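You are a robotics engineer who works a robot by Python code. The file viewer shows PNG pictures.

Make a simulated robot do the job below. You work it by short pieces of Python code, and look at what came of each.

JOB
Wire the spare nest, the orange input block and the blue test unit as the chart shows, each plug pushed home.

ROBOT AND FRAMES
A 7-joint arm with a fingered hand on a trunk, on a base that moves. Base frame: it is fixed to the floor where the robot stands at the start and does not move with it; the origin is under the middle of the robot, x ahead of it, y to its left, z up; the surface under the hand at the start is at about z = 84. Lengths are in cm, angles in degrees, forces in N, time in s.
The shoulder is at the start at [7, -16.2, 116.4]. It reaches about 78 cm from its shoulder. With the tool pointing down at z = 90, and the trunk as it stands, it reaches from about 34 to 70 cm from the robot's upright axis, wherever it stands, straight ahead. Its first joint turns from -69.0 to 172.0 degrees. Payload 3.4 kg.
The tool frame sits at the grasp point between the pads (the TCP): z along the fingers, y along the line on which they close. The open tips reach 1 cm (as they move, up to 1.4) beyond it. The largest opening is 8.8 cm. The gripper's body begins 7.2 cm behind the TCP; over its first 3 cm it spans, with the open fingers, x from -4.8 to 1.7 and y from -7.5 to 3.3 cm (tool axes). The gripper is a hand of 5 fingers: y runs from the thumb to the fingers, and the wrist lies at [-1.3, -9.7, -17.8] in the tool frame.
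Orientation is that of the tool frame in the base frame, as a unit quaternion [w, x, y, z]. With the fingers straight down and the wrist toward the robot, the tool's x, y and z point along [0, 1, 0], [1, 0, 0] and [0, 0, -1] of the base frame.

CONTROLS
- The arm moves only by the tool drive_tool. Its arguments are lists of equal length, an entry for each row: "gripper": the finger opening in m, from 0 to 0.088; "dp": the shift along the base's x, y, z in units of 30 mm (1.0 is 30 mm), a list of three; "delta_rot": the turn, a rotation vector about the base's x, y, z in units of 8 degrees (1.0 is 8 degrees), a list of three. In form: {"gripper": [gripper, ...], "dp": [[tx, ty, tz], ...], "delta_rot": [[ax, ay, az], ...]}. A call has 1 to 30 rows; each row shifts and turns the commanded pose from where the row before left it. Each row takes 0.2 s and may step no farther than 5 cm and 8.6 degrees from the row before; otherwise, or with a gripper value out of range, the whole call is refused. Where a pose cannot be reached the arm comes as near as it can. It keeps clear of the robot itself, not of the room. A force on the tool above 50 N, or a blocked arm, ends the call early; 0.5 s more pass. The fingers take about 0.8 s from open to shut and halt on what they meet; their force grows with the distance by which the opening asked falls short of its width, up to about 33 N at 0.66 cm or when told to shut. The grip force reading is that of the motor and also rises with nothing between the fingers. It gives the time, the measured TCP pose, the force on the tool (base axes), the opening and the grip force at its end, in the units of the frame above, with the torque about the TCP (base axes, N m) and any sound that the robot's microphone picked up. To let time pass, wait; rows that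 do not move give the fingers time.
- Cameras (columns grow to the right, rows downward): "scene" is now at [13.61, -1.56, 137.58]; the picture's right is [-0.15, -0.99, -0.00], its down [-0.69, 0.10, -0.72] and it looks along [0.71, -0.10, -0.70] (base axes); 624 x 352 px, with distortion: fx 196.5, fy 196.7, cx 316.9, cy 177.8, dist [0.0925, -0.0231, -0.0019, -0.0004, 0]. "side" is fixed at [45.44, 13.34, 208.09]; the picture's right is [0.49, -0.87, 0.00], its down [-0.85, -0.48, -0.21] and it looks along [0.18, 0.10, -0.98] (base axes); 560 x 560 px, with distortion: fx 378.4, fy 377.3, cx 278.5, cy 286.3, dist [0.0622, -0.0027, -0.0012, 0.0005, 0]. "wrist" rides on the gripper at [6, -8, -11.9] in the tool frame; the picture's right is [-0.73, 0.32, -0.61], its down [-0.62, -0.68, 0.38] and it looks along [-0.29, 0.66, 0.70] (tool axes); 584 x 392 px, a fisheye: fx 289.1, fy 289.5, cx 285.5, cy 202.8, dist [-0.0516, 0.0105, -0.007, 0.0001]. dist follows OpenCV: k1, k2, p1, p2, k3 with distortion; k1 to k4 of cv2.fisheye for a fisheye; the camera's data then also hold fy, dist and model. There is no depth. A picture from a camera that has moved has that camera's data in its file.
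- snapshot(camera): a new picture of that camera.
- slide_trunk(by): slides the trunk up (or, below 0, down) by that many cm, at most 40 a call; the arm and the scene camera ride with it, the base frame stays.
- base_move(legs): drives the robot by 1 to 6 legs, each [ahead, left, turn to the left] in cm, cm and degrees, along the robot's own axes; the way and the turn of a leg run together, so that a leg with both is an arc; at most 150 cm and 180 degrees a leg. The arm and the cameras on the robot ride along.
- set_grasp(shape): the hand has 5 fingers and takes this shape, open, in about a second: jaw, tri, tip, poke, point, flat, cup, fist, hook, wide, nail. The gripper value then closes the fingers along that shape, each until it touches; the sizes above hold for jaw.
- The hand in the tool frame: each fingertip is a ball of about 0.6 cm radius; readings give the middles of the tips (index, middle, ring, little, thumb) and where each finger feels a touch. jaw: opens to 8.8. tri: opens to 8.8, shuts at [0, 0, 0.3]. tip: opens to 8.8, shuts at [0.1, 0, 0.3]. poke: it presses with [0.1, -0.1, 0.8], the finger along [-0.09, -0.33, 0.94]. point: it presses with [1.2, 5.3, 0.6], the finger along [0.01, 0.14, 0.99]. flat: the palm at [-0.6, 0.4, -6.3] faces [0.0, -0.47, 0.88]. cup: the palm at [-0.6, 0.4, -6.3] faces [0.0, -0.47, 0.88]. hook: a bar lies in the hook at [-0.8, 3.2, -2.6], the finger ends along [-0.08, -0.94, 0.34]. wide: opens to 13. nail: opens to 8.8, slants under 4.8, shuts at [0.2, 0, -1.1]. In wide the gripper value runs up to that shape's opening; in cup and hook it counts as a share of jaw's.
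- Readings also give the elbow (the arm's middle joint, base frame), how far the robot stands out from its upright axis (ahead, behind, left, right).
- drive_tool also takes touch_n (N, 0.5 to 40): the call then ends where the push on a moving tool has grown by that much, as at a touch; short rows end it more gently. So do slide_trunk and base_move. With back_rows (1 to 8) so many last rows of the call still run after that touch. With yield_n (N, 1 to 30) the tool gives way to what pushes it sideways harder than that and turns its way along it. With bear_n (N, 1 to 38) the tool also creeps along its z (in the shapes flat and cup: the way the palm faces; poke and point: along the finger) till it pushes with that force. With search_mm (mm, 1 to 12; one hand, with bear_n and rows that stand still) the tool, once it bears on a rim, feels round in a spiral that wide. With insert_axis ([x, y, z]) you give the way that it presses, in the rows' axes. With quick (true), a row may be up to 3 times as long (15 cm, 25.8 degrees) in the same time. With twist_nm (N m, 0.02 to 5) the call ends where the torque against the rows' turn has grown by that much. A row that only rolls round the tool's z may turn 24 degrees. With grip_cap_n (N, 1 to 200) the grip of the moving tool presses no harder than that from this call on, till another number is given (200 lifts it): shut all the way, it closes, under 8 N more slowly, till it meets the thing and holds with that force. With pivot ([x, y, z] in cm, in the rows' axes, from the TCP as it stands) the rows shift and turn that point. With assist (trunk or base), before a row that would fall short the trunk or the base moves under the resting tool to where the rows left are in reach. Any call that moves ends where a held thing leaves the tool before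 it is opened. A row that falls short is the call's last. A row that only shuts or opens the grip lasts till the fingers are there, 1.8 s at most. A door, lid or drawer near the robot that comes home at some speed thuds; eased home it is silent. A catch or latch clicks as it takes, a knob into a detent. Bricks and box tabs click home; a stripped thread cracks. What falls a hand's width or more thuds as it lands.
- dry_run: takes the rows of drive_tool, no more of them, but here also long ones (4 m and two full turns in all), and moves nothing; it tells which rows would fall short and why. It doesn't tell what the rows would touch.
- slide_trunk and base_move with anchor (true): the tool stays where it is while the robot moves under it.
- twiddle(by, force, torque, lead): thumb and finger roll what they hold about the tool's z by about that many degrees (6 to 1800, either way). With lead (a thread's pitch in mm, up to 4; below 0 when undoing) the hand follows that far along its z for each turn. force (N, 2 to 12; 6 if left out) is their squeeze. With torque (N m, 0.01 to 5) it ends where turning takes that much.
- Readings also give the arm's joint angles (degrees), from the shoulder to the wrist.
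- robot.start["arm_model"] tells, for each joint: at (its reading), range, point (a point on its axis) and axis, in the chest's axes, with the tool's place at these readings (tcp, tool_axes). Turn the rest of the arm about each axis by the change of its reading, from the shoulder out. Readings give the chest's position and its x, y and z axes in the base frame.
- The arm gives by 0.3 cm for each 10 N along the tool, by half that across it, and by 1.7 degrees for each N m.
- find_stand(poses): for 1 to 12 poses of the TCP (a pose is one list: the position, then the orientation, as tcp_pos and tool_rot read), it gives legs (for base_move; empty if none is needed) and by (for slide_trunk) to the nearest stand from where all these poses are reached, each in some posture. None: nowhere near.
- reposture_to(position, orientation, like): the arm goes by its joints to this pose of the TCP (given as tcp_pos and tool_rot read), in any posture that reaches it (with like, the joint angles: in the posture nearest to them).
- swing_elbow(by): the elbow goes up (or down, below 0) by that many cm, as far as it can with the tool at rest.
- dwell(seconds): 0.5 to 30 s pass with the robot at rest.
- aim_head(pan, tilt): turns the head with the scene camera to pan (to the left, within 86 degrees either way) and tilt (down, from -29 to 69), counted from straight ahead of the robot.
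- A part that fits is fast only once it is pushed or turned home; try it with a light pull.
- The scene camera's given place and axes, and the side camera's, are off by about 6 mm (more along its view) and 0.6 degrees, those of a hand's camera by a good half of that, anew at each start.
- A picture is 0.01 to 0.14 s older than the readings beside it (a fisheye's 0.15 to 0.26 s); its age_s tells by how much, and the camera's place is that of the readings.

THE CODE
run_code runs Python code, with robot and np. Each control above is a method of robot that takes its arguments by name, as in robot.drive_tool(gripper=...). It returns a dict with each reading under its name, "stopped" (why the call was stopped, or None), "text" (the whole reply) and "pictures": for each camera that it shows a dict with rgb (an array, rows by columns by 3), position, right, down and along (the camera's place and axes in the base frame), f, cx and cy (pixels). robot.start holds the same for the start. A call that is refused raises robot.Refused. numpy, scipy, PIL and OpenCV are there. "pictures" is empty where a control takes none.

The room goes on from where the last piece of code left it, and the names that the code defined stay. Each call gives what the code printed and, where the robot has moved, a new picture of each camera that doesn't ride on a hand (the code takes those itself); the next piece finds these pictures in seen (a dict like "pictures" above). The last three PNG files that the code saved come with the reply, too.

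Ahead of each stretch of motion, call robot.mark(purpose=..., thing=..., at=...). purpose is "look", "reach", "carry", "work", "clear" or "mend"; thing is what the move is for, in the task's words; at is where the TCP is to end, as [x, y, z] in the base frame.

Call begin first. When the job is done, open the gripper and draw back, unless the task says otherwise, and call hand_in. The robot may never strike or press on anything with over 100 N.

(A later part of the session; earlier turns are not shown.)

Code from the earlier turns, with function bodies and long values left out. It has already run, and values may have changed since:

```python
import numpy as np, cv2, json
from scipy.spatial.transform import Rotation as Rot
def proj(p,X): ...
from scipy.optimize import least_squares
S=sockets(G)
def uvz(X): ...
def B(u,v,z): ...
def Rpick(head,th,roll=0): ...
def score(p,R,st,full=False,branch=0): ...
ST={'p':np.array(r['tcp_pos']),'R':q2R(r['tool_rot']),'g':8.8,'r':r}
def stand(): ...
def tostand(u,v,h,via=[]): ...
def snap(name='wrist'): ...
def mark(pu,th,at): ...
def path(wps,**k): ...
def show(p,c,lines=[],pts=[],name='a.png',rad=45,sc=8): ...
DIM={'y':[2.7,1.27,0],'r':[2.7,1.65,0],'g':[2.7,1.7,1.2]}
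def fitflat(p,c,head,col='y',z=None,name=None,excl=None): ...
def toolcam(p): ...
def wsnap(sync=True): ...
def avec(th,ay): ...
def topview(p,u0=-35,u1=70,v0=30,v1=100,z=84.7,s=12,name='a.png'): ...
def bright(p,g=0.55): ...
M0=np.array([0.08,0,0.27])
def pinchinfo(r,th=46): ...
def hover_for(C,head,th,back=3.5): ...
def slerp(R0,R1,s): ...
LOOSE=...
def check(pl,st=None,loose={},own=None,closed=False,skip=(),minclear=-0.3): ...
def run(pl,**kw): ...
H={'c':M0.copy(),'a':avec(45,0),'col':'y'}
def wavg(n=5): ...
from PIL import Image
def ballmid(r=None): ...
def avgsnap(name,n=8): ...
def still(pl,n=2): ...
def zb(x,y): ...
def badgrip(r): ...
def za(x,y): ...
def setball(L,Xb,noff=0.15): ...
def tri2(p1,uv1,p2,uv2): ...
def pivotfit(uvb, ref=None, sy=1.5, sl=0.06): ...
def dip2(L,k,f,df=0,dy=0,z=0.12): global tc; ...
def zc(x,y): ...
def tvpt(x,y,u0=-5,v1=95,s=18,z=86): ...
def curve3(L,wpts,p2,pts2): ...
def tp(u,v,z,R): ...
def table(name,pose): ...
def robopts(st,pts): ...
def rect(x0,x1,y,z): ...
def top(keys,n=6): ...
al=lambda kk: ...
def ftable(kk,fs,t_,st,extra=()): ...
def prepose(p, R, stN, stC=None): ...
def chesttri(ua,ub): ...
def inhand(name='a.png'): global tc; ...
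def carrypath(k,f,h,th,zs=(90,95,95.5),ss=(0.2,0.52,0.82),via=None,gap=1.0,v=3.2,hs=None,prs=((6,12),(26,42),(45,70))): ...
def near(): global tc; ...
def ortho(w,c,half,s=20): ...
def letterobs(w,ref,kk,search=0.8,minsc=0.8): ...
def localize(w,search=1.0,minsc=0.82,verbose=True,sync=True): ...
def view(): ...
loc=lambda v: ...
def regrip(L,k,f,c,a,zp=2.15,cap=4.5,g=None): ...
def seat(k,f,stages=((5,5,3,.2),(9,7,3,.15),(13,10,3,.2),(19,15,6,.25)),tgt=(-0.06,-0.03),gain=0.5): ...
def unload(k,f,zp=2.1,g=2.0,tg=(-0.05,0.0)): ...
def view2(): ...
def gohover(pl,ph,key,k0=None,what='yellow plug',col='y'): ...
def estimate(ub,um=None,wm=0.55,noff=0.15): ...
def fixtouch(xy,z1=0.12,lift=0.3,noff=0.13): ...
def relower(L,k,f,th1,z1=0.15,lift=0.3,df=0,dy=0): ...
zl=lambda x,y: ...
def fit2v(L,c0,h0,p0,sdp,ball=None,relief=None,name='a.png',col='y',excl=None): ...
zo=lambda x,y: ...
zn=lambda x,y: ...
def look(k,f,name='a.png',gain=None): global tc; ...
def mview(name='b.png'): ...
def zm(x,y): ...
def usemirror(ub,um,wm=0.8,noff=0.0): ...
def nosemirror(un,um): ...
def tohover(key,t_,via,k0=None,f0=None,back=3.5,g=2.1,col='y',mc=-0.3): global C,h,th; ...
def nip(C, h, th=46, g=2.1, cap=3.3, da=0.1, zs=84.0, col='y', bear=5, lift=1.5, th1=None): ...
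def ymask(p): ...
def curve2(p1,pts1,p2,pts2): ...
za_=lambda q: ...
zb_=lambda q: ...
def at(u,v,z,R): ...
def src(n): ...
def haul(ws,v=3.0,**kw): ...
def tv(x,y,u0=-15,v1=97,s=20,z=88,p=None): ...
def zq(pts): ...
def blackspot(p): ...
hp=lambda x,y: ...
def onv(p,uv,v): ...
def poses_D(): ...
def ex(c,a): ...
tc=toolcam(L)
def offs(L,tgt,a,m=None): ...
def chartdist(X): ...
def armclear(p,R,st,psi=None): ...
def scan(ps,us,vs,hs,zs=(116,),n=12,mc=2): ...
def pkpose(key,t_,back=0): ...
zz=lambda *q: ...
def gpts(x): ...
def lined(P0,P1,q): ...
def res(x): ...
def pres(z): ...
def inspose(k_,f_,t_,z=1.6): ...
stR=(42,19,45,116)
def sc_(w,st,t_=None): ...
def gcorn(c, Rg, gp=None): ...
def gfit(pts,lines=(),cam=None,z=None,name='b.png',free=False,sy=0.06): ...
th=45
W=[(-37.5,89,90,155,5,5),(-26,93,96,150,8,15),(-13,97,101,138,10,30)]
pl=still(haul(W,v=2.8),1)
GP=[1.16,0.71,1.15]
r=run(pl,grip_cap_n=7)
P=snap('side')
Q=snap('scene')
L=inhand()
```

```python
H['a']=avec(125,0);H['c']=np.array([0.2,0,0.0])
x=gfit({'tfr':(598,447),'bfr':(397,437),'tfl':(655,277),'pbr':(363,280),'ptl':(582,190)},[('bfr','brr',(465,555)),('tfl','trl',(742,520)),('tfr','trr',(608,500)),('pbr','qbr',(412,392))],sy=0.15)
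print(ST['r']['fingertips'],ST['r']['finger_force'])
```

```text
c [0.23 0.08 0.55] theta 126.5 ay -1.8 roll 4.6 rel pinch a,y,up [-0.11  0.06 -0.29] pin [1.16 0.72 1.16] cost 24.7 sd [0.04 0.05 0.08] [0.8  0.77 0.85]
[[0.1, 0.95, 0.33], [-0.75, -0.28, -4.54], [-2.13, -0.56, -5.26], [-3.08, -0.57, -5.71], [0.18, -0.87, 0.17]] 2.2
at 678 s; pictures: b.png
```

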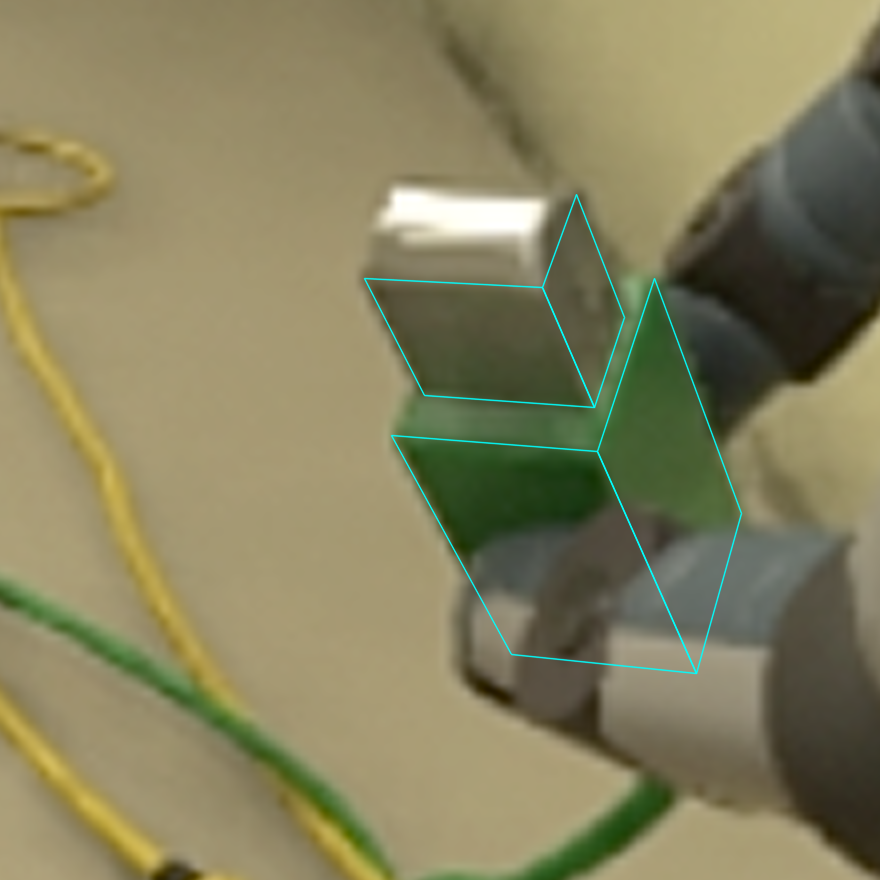

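```python
Rl=Rpick(108,72)
pl=path([(tp(-9,97.5,93,slerp(ST['R'],Rl,0.7)),slerp(ST['R'],Rl,0.7),0),(tp(-6.5,97.3,85.6,Rl),Rl,0)],blend=2,v=2.4);p1=pl[-1][0];pl+=[(p1,Rl,0),(p1,Rl,2.6),(p1,Rl,2.6)]
print([round(float(score(p,R,stand()))) for p,R,_ in pl]);check(pl)
mark('mend','green BUS plug, set down',p1);r=run(pl)
L=localize(wavg(2));Image.fromarray(bright(L,0.8)['rgb']).resize((1168,784),Image.BICUBIC).save('a.png')
P=snap('side');topview(P,u0=-65,u1=15,v0=62,v1=116,z=84.4,s=13,name='b.png')
```

```text
[17, 23, 24, 25, 25, 25, 25, 24, 24, 24, 24, 24, 24]
n 13 min score 17.4 clear (1.2, 'tip/3') at row 9
t 683.1 uvz [-6.44 96.96 85.68] err [-0.4  -0.03 -0.15] [-0.1   0.07  0.03] F [0.5, -0.5, 0.3] open 2.61 0.0 q [ 37.  80. -56.  88.  88. -32.  20.] stop None
   | mean force: [-0.01, -0.11, 0.14]
   | joints allow a turn about the tool's z of: [120.0, 0.0]
no rings
at 683 s; pictures: scene, side, a.png, b.png
```

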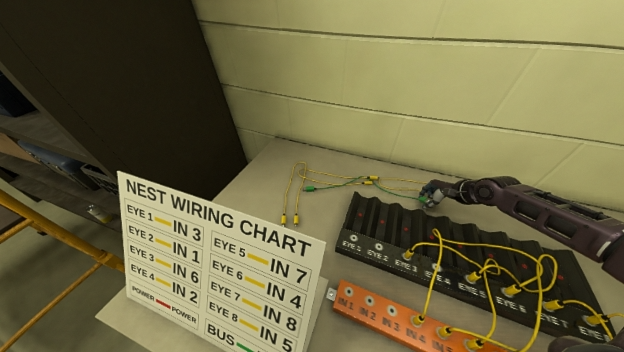

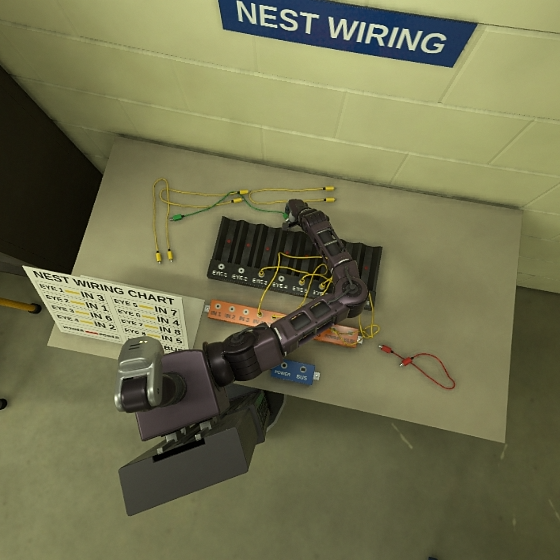

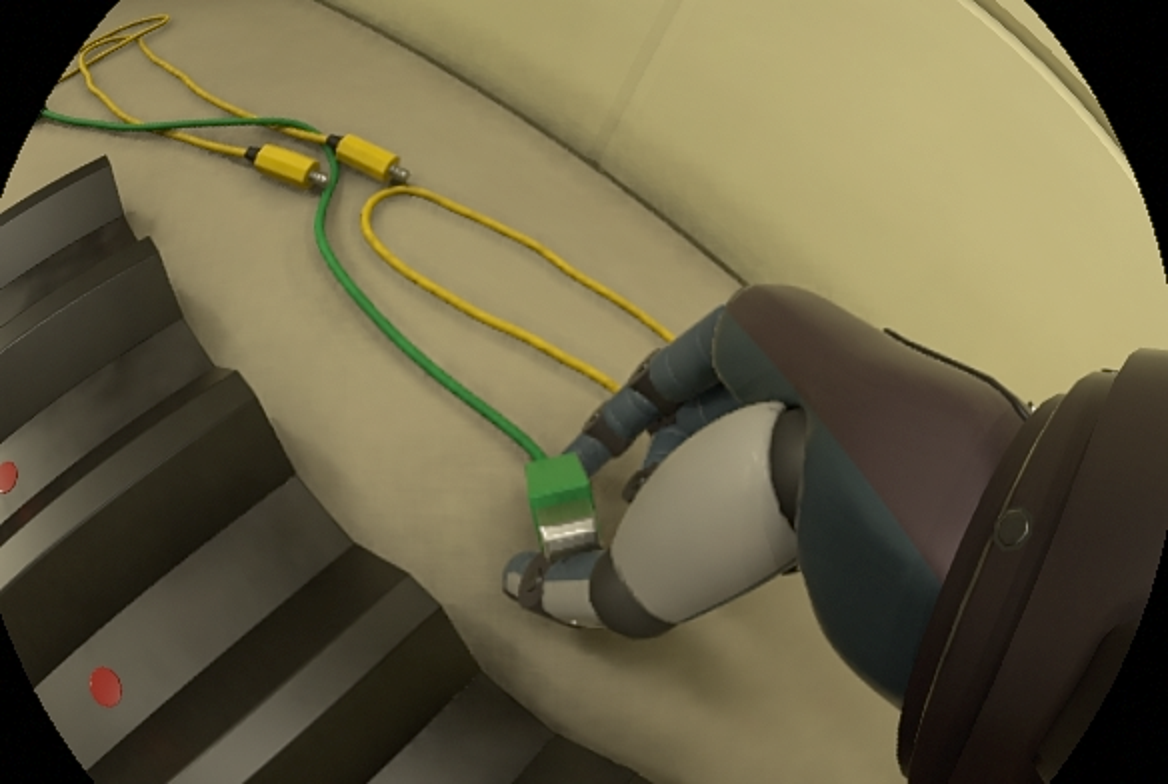

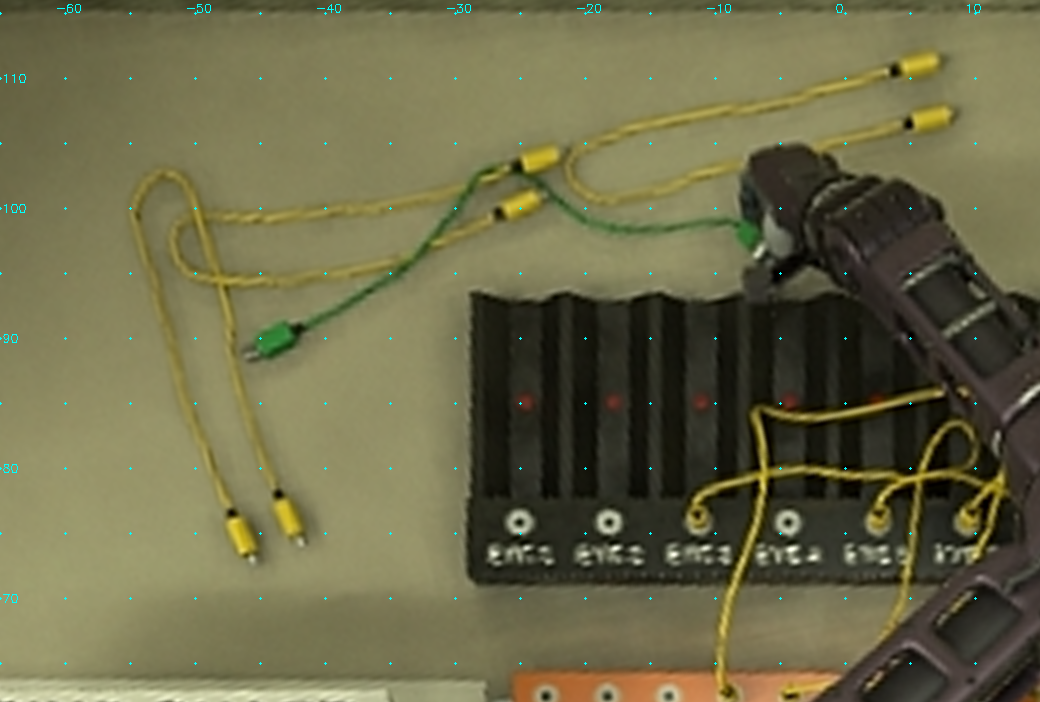

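```python
P=avgsnap('side',6);C,h,e=fitflat(P,B(-43.8,89.8,84.7),120,'g');print(uvz(C),h,e);LOOSE['G1']=(*uvz(C)[:2],h)
LOOSE['J1']=(-23.5,103.8,-75);LOOSE['J2']=(-25.2,100.3,-68)
R0=ST['R'];th=45;ph,Rh=hover_for(C,h,45,3.8)
pl=path([(tp(-2.5,96.8,86.6,R0),R0,3.6),(tp(-3,96.5,93,R0),R0,3.6),(tp(-22,94,95,slerp(R0,Rh,0.7)),slerp(R0,Rh,0.7),3.6),(ph,Rh,3.6)],blend=2,v=3.4)
pl=still([(p,R,3.6 if i<len(pl)-7 else 2.4) for i,(p,R,g) in enumerate(pl)])
print([round(float(score(p,R,stand()))) for p,R,_ in pl]);check(pl,loose=LOOSE,own='G1')
mark('reach','other green BUS plug',ph);r=run(pl)
L=localize(wavg(4));C,h,e=fitflat(L,C,h,'g',name='a.png');print(uvz(C),h,e)
P=snap('side');topview(P,u0=-65,u1=15,v0=62,v1=116,z=84.4,s=13,name='b.png')
```

```text
[-43.76  89.83  84.7 ] 115.2128789177096 0.10115452644149805
[24, 24, 24, 24, 24, 24, 24, 24, 24, 24, 24, 24, 24, 24, 24, 24, 24, 24, 24]
n 19 min score 23.6 clear (1.2, 'ttip/3') at row 1
t 687.4 uvz [-41.19  90.06  87.33] err [-0.63  0.11 -0.19] [-0.26  0.07  0.14] F [0.7, 0.1, 0.2] open 2.53 0.1 q [ 48.  40. -57.  86.  63. -35.  54.] stop None
   | mean force: [0.04, -0.04, 0.22]
   | joints allow a turn about the tool's z of: [110.0, -10.0]
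no rings
[-43.25  89.51  84.7 ] 116.55520133665206 0.37440075204833556
at 687 s; pictures: scene, side, a.png, b.png
```

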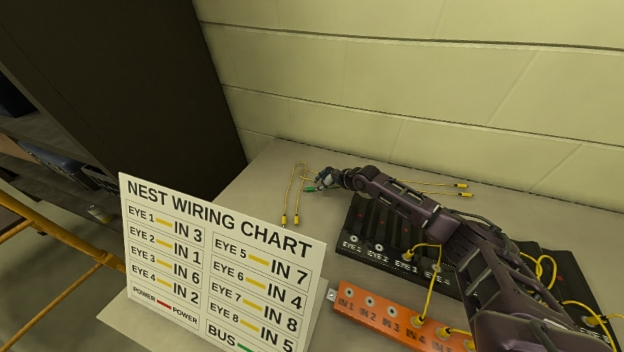

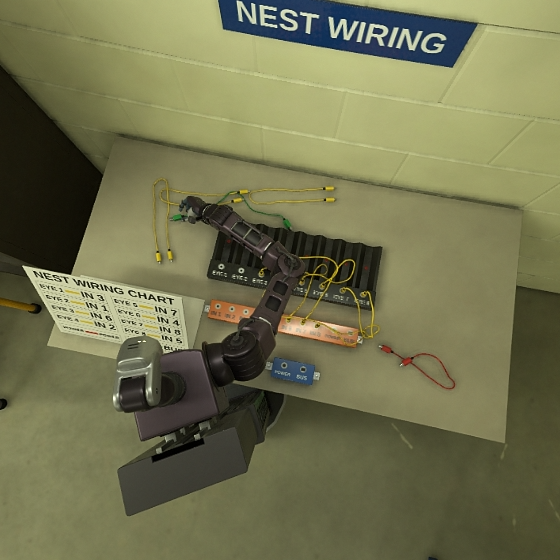

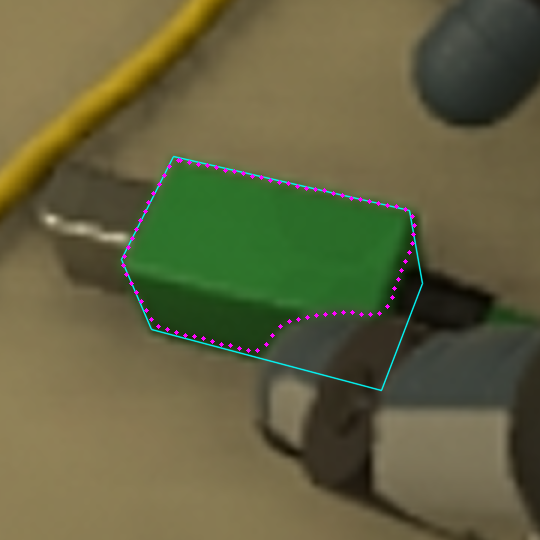

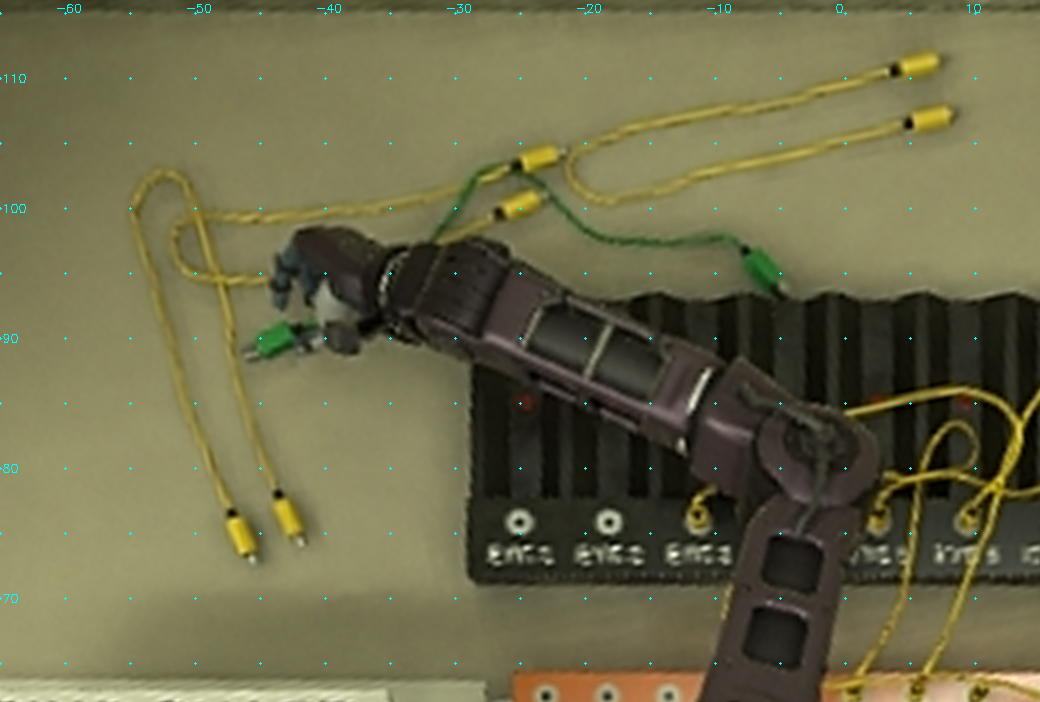

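```python
mark('reach','other green BUS plug',C)
r,L=nip(C,h,th=45,g=2.3,cap=5,da=0.1,col='g');LOOSE.pop('G1')
L=inhand()
W=[(-42.5,90.3,89.5,116,5,12),(-39.5,94,97,113,12,52),(-35,100,106,106,15,84),(-30,101.5,118,102,18,90),(-25,97,131,104,18,90)]
pl=still(haul(W,v=3.0),1);print([round(float(score(p,R,stand()))) for p,R,_ in pl]);check(pl,closed=True)
```

```text
t 688.6 uvz [-43.16  89.38  84.9 ] err [-0.4   0.07 -0.21] [-0.02  0.16 -0.06] F [0.1, -0.8, 2.8] open 2.22 0.1 q [ 47.  36. -58.  81.  63. -32.  51.] stop None
   | touch: [[-0.35, 1.87, 1.03], -, -, -, [-0.46, -1.96, 0.94]]
   | joints allow a turn about the tool's z of: [100.0, -10.0]
no rings
refit [-0.07 -0.09  0.  ]
off: along -0.27 side -0.24 height 0.74 head 0.0 fit 0.27
t 690.8 uvz [-42.96  89.69  84.82] err [-0.34 -0.01 -0.29] [0.06 0.24 0.05] F [0.7, -1.5, 5.3] open 1.16 5.0 q [ 47.  36. -58.  80.  64. -32.  50.] stop None
   | mean force: [-0.13, 0.21, 4.51]
   | touch: [[0.04, 0.71, 0.43], -, -, -, [-0.05, -1.16, 0.46]]
   | joints allow a turn about the tool's z of: [100.0, -10.0]
   index centre f 0.03 y 1.04 a 0.01 contact-centre f 0.11 y -0.33 a 0.07
   thumb centre f -0.03 y -1.32 a -0.06 contact-centre f 0.25 y 0.16 a 0.10
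expected c [ 0.13 -0.12  0.34]
t 691.9 uvz [-43.21  89.48  85.99] err [-0.22  0.   -0.36] [-0.3   0.05 -0.05] F [-0.6, -0.2, -0.6] open 0.85 3.1 q [ 48.  37. -58.  82.  63. -34.  52.] stop None
   | mean force: [0.02, -0.37, -0.16]
   | touch: [[0.04, 0.72, 0.41], -, -, -, [0.14, -0.78, 0.3]]
   | joints allow a turn about the tool's z of: [100.0, -10.0]
   index centre f 0.16 y 1.06 a 0.08 contact-centre f -0.03 y -0.34 a -0.01
   thumb centre f 0.06 y -1.30 a -0.02 contact-centre f -0.08 y 0.52 a 0.08
no rings
[23, 24, 24, 24, 24, 24, 24, 24, 21, 5, 13, 14, 13, 15, 17, 18, 19, 24, 25, 25, 25, 25, 25, 25]
n 24 min score 4.8 clear (5.3, 'flange/3') at row 0
at 692 s; pictures: scene, side, a.png
```

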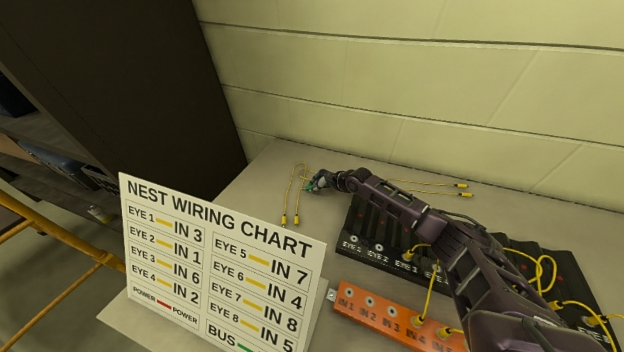

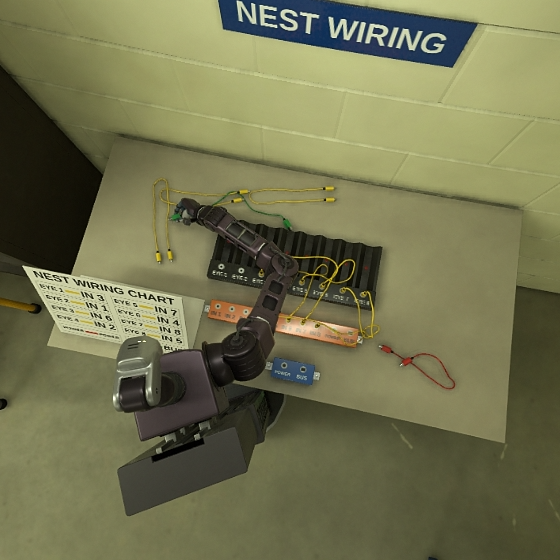

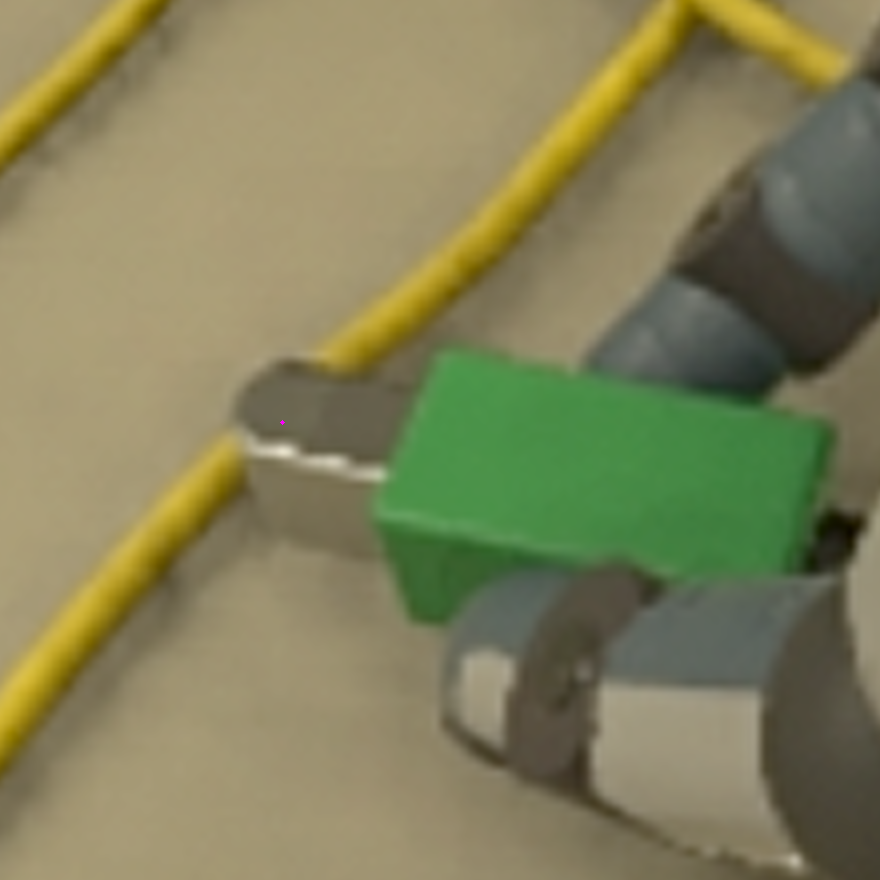

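```python
mark('carry','green BUS lead to the blue test unit',S['TB']+[0,0,3])
r=run(pl,grip_cap_n=6);pinchinfo(r,th)
w=wsnap();tc=toolcam(w);show(bright(tc,0.7),M0+avec(46,0)*1.2,[],[],'a.png',rad=55,sc=6)
Q=snap('scene');Image.fromarray(Q['rgb']).crop((240,20,520,260)).resize((1120,960),Image.BICUBIC).save('c.png')
```

```text
t 697.0 uvz [-24.47  96.8  130.89] err [-0.04 -0.29 -0.19] [-0.26  0.01 -0.48] F [0.0, -0.1, -0.6] open 0.93 2.9 q [ 83.  73. -61.  97.   8.  11.  73.] stop None
   | touch: [[0.23, 0.73, 0.45], -, -, -, [-0.02, -0.84, 0.32]]
   | joints allow a turn about the tool's z of: [170.0, -290.0]
   | heard: thud
   index centre f 0.16 y 1.06 a 0.08 contact-centre f -0.13 y -0.33 a 0.15
   thumb centre f 0.06 y -1.30 a -0.02 contact-centre f 0.04 y 0.46 a -0.01
at 698 s; pictures: scene, side, a.png, c.png
```

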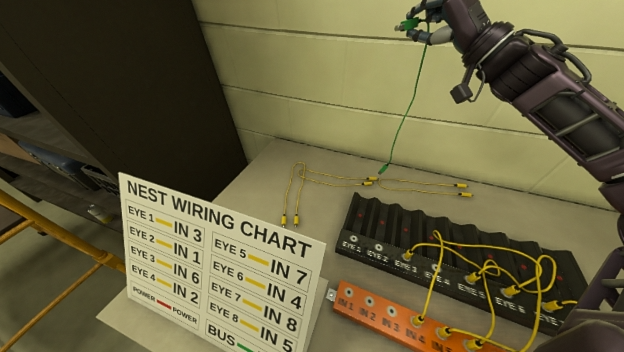

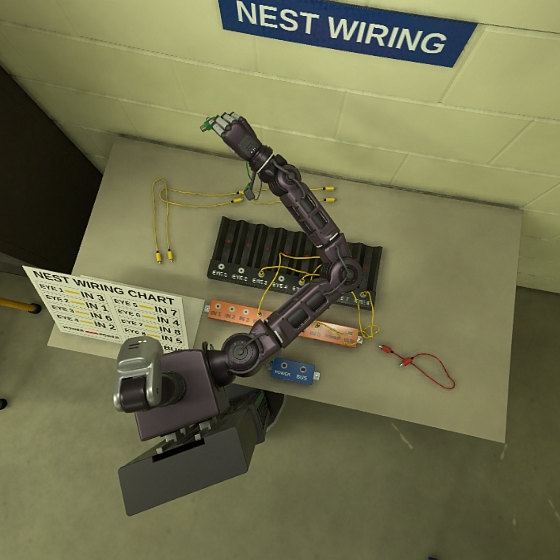

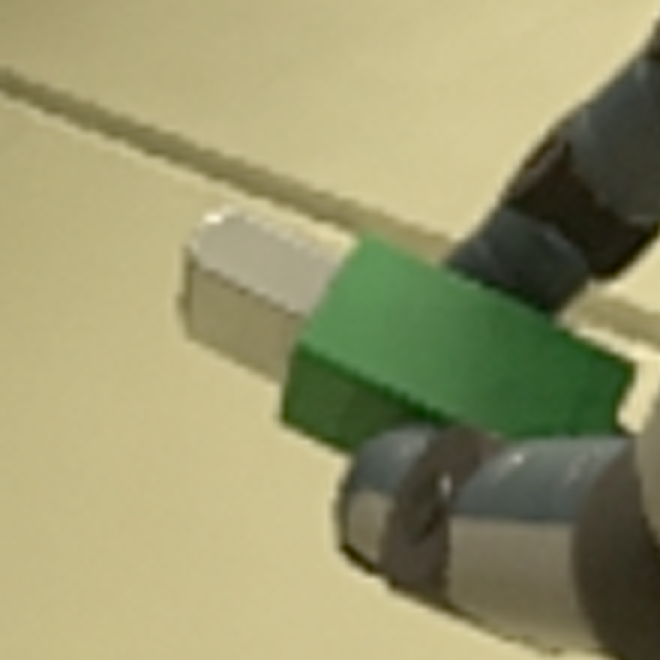

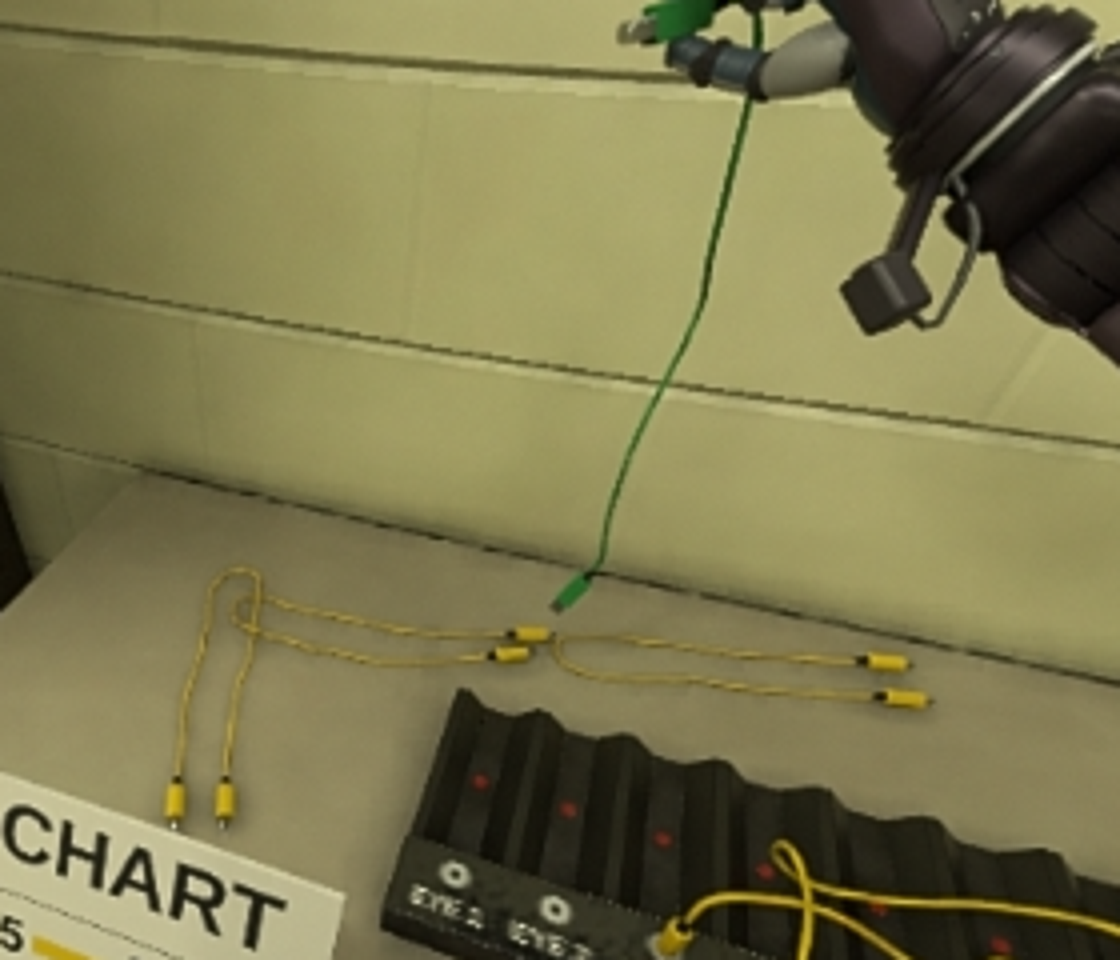

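```python
pl=still(haul([(-26,89,139,108,18,90),(-27,80,141,112,18,90)],v=2.6),0);check(pl,closed=True)
r=run(pl);r=tostand(*stR[:3])
pl=still(haul([(5,54,139,140,18,90),(-13,52,131,158,18,90)],v=2.4),1);print([round(float(score(p,R,stand()))) for p,R,_ in pl]);check(pl,closed=True)
r=run(pl);pinchinfo(r,th)
Q=snap('scene');P=snap('side');w=wsnap();tc=toolcam(w);show(bright(tc,0.7),M0+avec(46,0)*1.2,[],[],'a.png',rad=55,sc=6)
topview(P,u0=-35,u1=60,v0=30,v1=80,z=86,s=12,name='b.png');
```

```text
n 10 min score 25.0 clear (18.4, 'lpip/4') at row 0
t 705.4 uvz [-26.92  79.74 140.92] err [-0.27  0.12 -0.16] [-0.07 -0.05  0.02] F [-1.0, 0.2, -0.6] open 0.81 3.2 q [ 156.   76. -120.  121.    5.   -4.  102.] stop None
   | touch: [[0.11, 0.74, 0.38], -, -, -, [-0.05, -0.93, 0.3]]
   | joints allow a turn about the tool's z of: [150.0, -360.0]
t 709.5 uvz [ 21.01  62.8  141.06] err [0. 0. 0.] [0. 0. 0.] F [-0.5, 0.0, -0.9] open 1.01 2.7 q [ 156.   76. -120.  121.    5.   -4.  102.] stop None
   | touch: [[0.12, 0.75, 0.34], -, -, -, [0.05, -0.84, 0.21]]
stand [ 40.2  20.7  44.6 116.3]
[25, 25, 25, 25, 25, 25, 25, 25, 25, 25, 25, 25, 25, 25, 25, 25, 25, 25]
n 18 min score 25.0 clear (24.6, 'ttip/7') at row 16
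t 715.0 uvz [-12.85  52.24 131.02] err [ 0.05  0.08 -0.06] [-0.14  0.07 -0.24] F [0.8, 0.8, -0.3] open 0.83 2.8 q [ 83.   9. -53.  66. -30.  25.  95.] stop None
   | touch: [[0.12, 0.75, 0.3], -, -, -, [-0.03, -0.75, 0.32]]
   | joints allow a turn about the tool's z of: [190.0, -40.0]
   index centre f 0.15 y 1.14 a 0.08 contact-centre f -0.16 y -0.39 a -0.03
   thumb centre f 0.10 y -1.37 a -0.03 contact-centre f 0.01 y 0.62 a -0.01
at 717 s; pictures: scene, side, a.png, b.png
```

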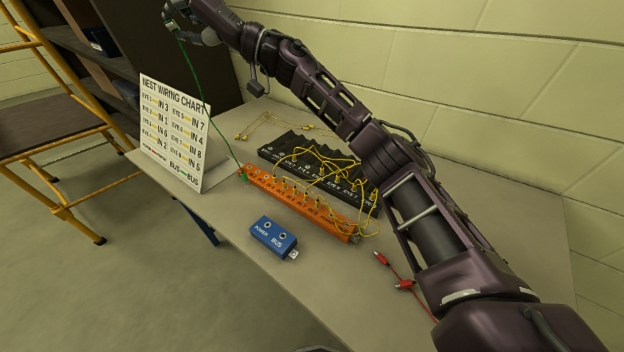

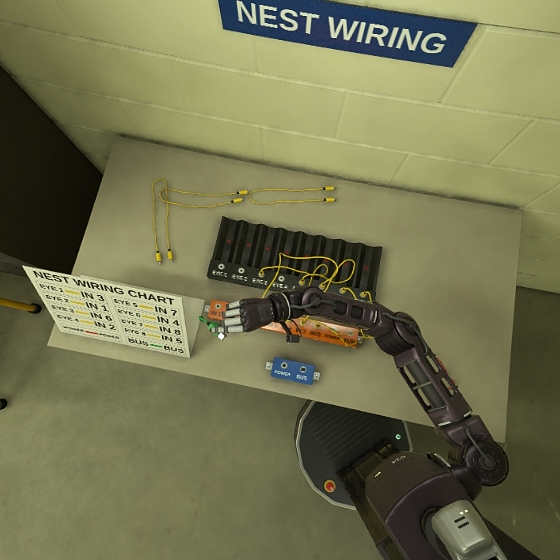

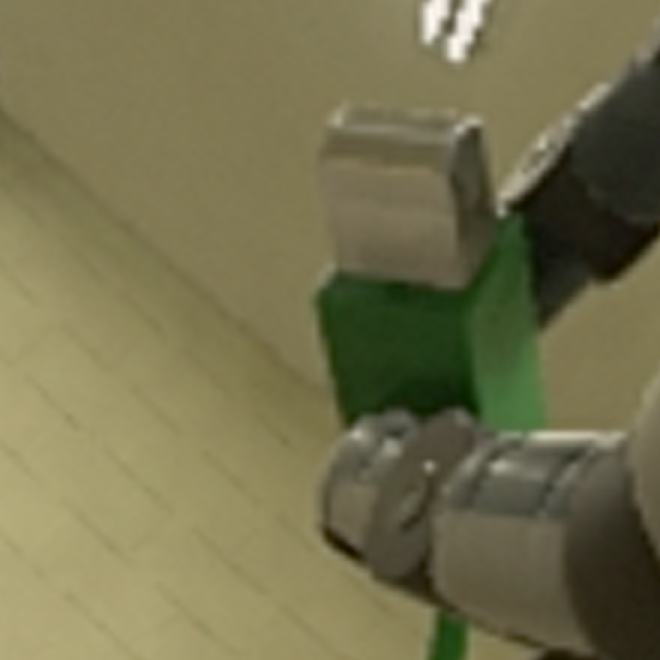

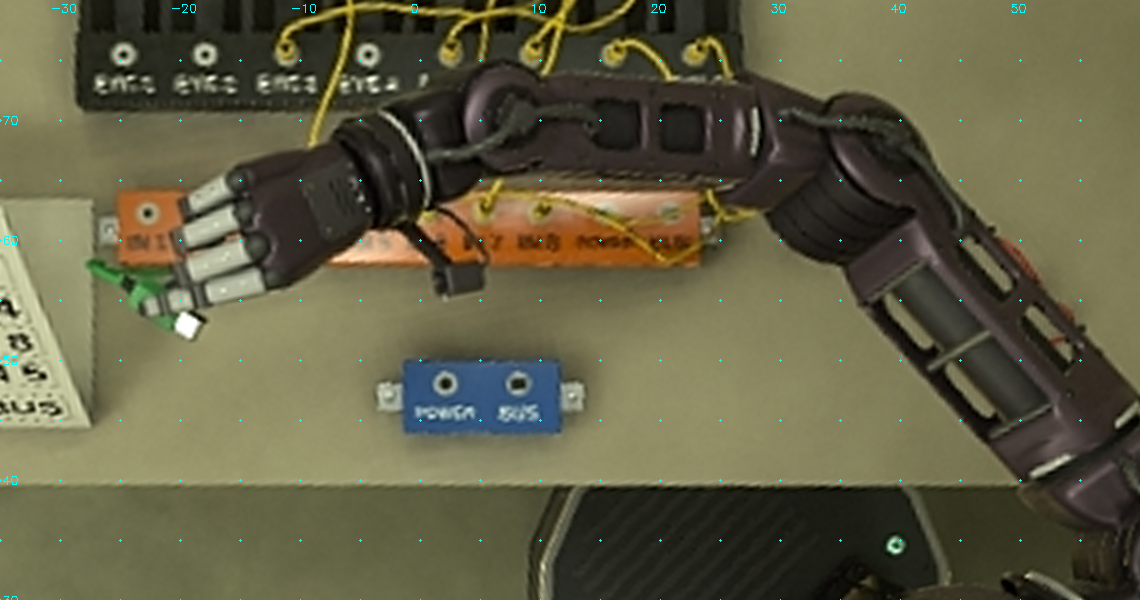

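```python
W=[(-11,48.5,126,160,14,80),(-7,50,120,162,10,62),(4,53.5,109,165,6,36),(16,55,97,168,2,12),(21.5,53.5,90.5,170,0,2),(21.5,46.5,86.6,170,0,0)]
pl=still(haul(W,v=2.6),1);print([round(float(score(p,R,stand()))) for p,R,_ in pl]);check(pl,closed=True)
```

```text
[25, 25, 25, 25, 25, 25, 25, 25, 24, 24, 24, 24, 24, 24, 24, 24, 24, 24, 24, 24, 24, 24, 24, 23, 21, 20, 20]
n 27 min score 19.8 clear (2.5, 'lpip/0') at row 22
at 721 s; pictures: scene, side
```

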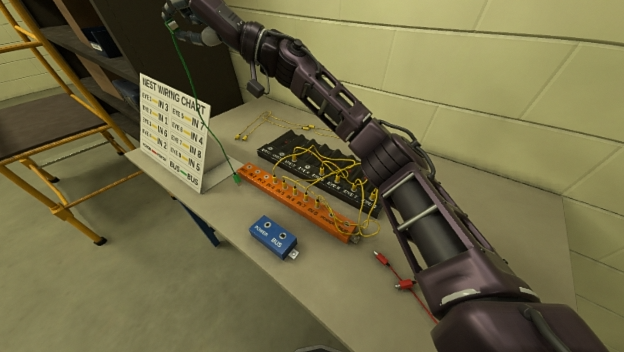

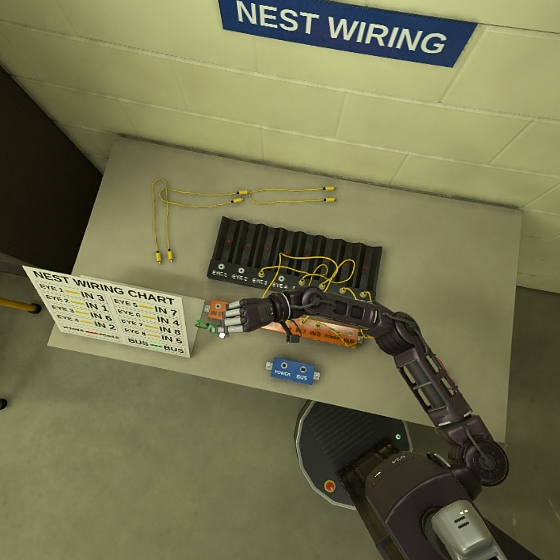

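```python
mark('carry','green BUS lead, laid out by the blue test unit',pl[-1][0])
r=run(pl);pinchinfo(r,th)
L=inhand();Image.fromarray(bright(L,0.8)['rgb']).resize((1168,784),Image.BICUBIC).save('c.png')
P=snap('side');topview(P,u0=-35,u1=60,v0=30,v1=80,z=85,s=12,name='b.png');
```

```text
t 728.3 uvz [21.57 46.59 86.66] err [-0.14 -0.07 -0.07] [0.26 0.03 0.07] F [0.5, 0.4, 0.8] open 0.9 2.6 q [  90.   58. -134.  127.   -8.   -0.  126.] stop None
   | touch: [[0.1, 0.59, 0.39], -, -, -, [0.07, -0.98, 0.25]]
   | joints allow a turn about the tool's z of: [190.0, -360.0]
   index centre f 0.11 y 1.02 a 0.07 contact-centre f -0.04 y -0.43 a 0.03
   thumb centre f -0.08 y -1.09 a -0.03 contact-centre f 0.08 y 0.11 a 0.01
at 728 s; pictures: scene, side, a.png, c.png, b.png
```

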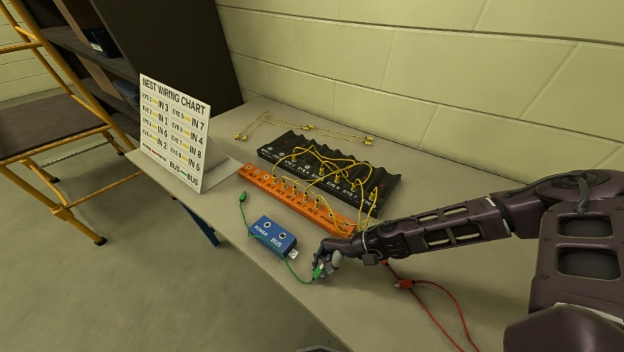

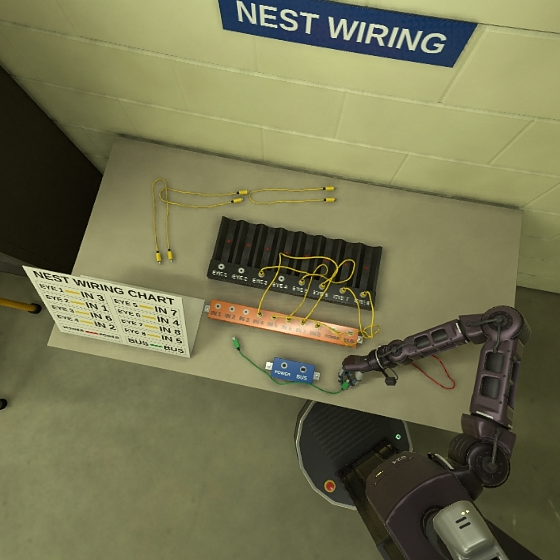

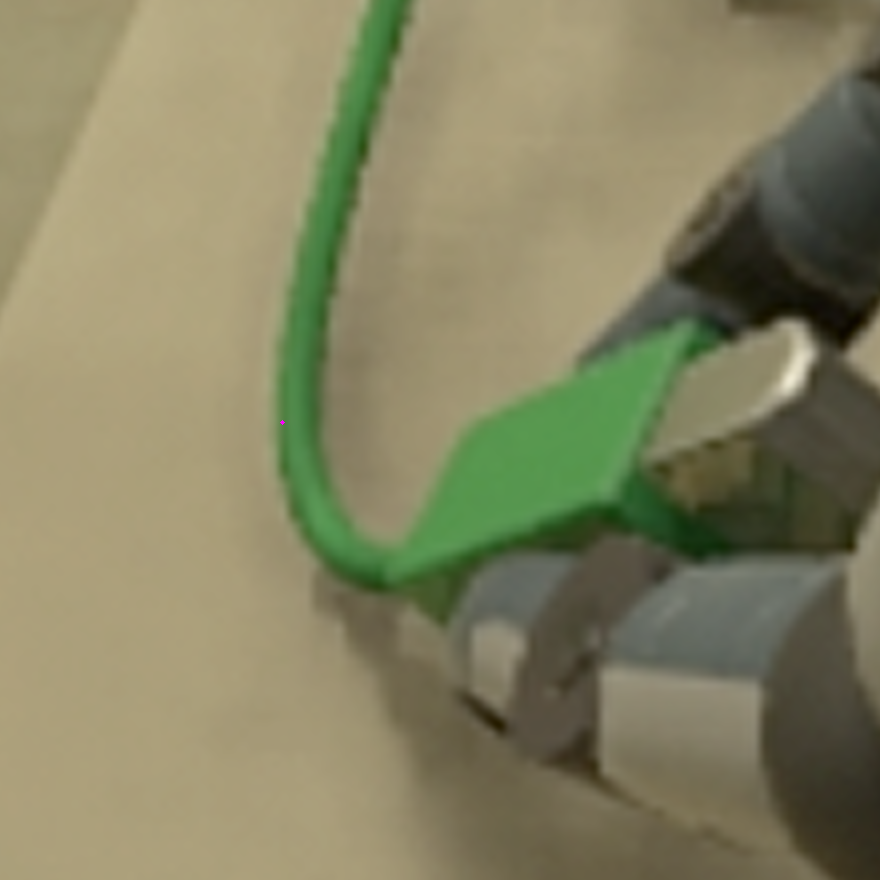

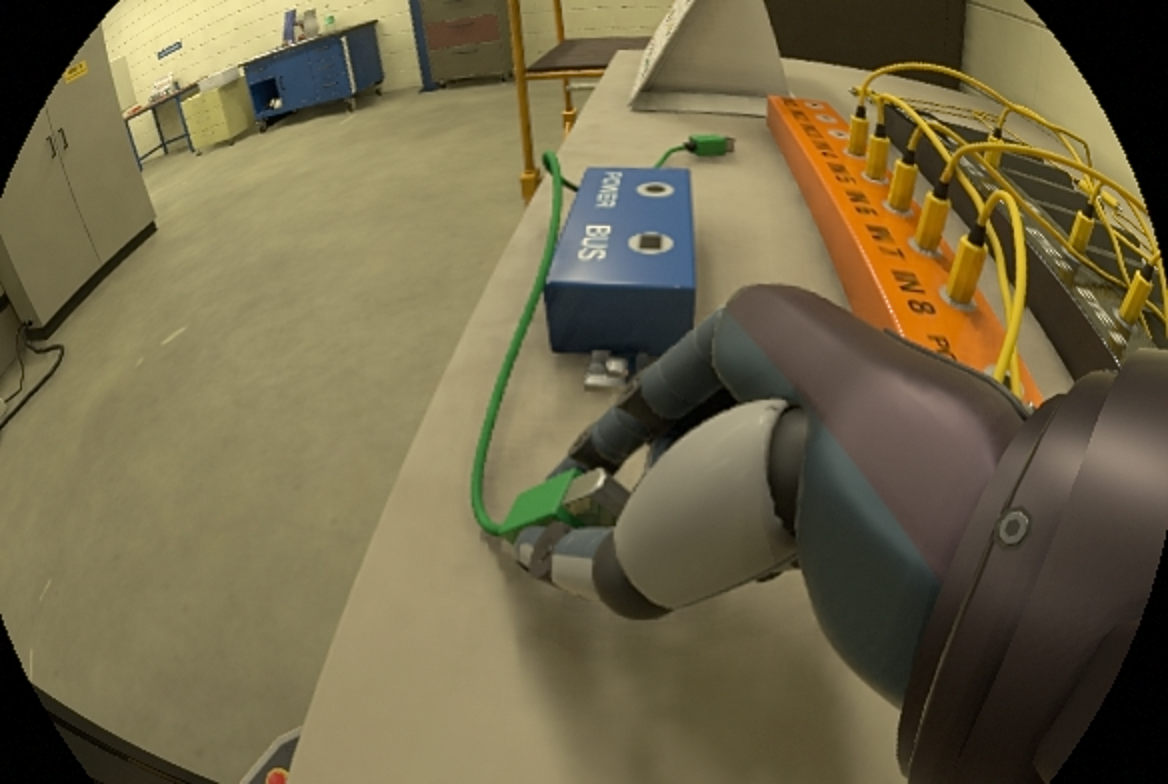

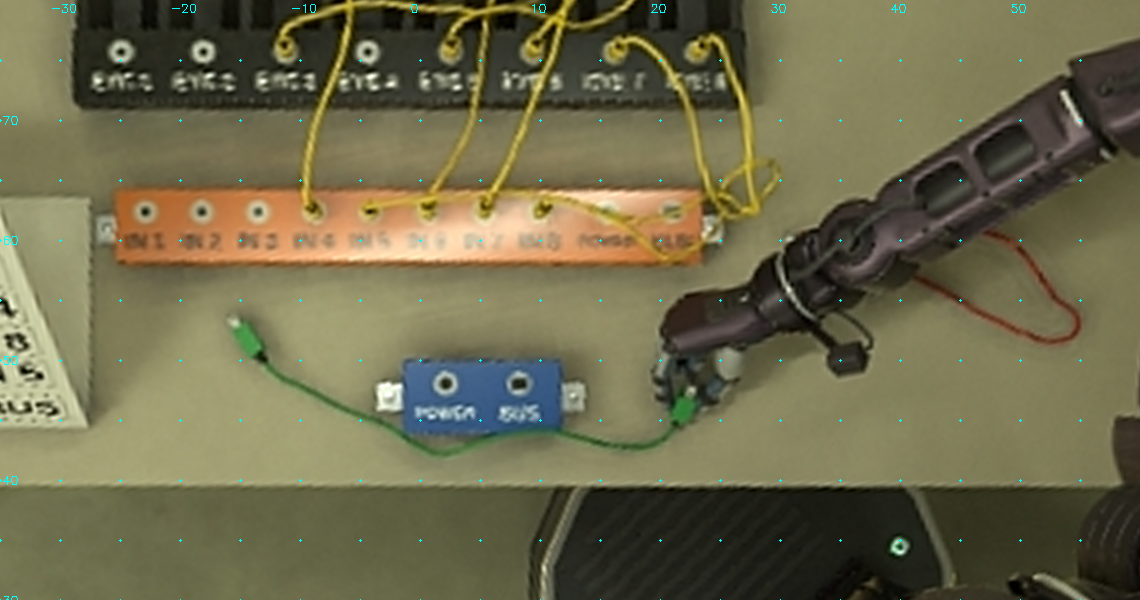

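```python
def pk2(u,v,hh,t_): R=Rpick(hh,t_);return tp(u,v,84.7,R),R
US=range(-30,46,6);VS=range(-16,22,6);HS_=(-30,-15,0,15,30,45,60)
for nm,ps in [('G1 h-15 + IB -90',[pk2(21,52,-15,46),inspose('IB',-90,46)]),('G1 h10 + IB 90',[pk2(21,52,10,46),inspose('IB',90,46)]),('G1 h40 + IB 90',[pk2(18,54,40,46),inspose('IB',90,46)]),('G1 h40 + IB 0',[pk2(18,54,40,46),inspose('IB',0,46)]),
              ('G2 h35 + TB 90',[pk2(-14,52,35,46),inspose('TB',90,46)]),('G2 h35 + TB -90',[pk2(-14,52,35,46),inspose('TB',-90,46)]),('G2 h35 + TB 0',[pk2(-14,52,35,46),inspose('TB',0,46)])]:
    print(nm);scan(ps,US,VS,HS_,(116,128),n=4)
show(bright(L,0.8),S['TB'],name='a.png',rad=20,sc=20);show(bright(L,0.8),B(-14.5,52,84.7),name='b.png',rad=20,sc=20);
```

```text
G1 h-15 + IB -90
(25, (-24, 2, 45, 128), 30.3, [25, 25])
(25, (-30, 20, 15, 128), 26.5, [25, 25])
(25, (-30, 20, 0, 128), 29.8, [25, 25])
(25, (-30, 14, 15, 128), 30.2, [25, 25])
G1 h10 + IB 90
G1 h40 + IB 90
(1, (30, 8, 60, 128), 42.7, [6, 1])
(-1, (42, 8, 60, 128), 42.7, [1, -1])
(-1, (36, 14, 60, 128), 42.7, [-1, 7])
(-1, (30, 8, 45, 128), 42.7, [4, -1])
G1 h40 + IB 0
(25, (18, -10, 60, 128), 42.7, [25, 25])
(25, (12, -4, 60, 128), 42.7, [25, 25])
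(25, (12, -4, 45, 128), 42.7, [25, 25])
(25, (12, -10, 60, 128), 42.7, [25, 25])
G2 h35 + TB 90
(5, (30, -4, 60, 116), 13.6, [5, 10])
(3, (0, 2, 30, 128), 13.6, [3, 4])
(2, (24, 2, 60, 128), 13.6, [2, 10])
(2, (12, -4, 60, 128), 13.6, [6, 2])
G2 h35 + TB -90
(25, (-24, -16, 60, 128), 13.6, [25, 25])
(25, (-30, -10, 60, 128), 13.6, [25, 25])
(25, (-30, -16, 60, 128), 13.6, [25, 25])
(25, (-30, -16, 45, 128), 13.6, [25, 25])
G2 h35 + TB 0
(25, (-12, -16, 15, 128), 13.6, [25, 25])
(25, (-18, -16, 45, 128), 13.6, [25, 25])
(25, (-18, -16, 30, 128), 13.6, [25, 25])
(25, (-18, -16, 15, 128), 13.6, [25, 25])
at 728 s; pictures: a.png, b.png
```

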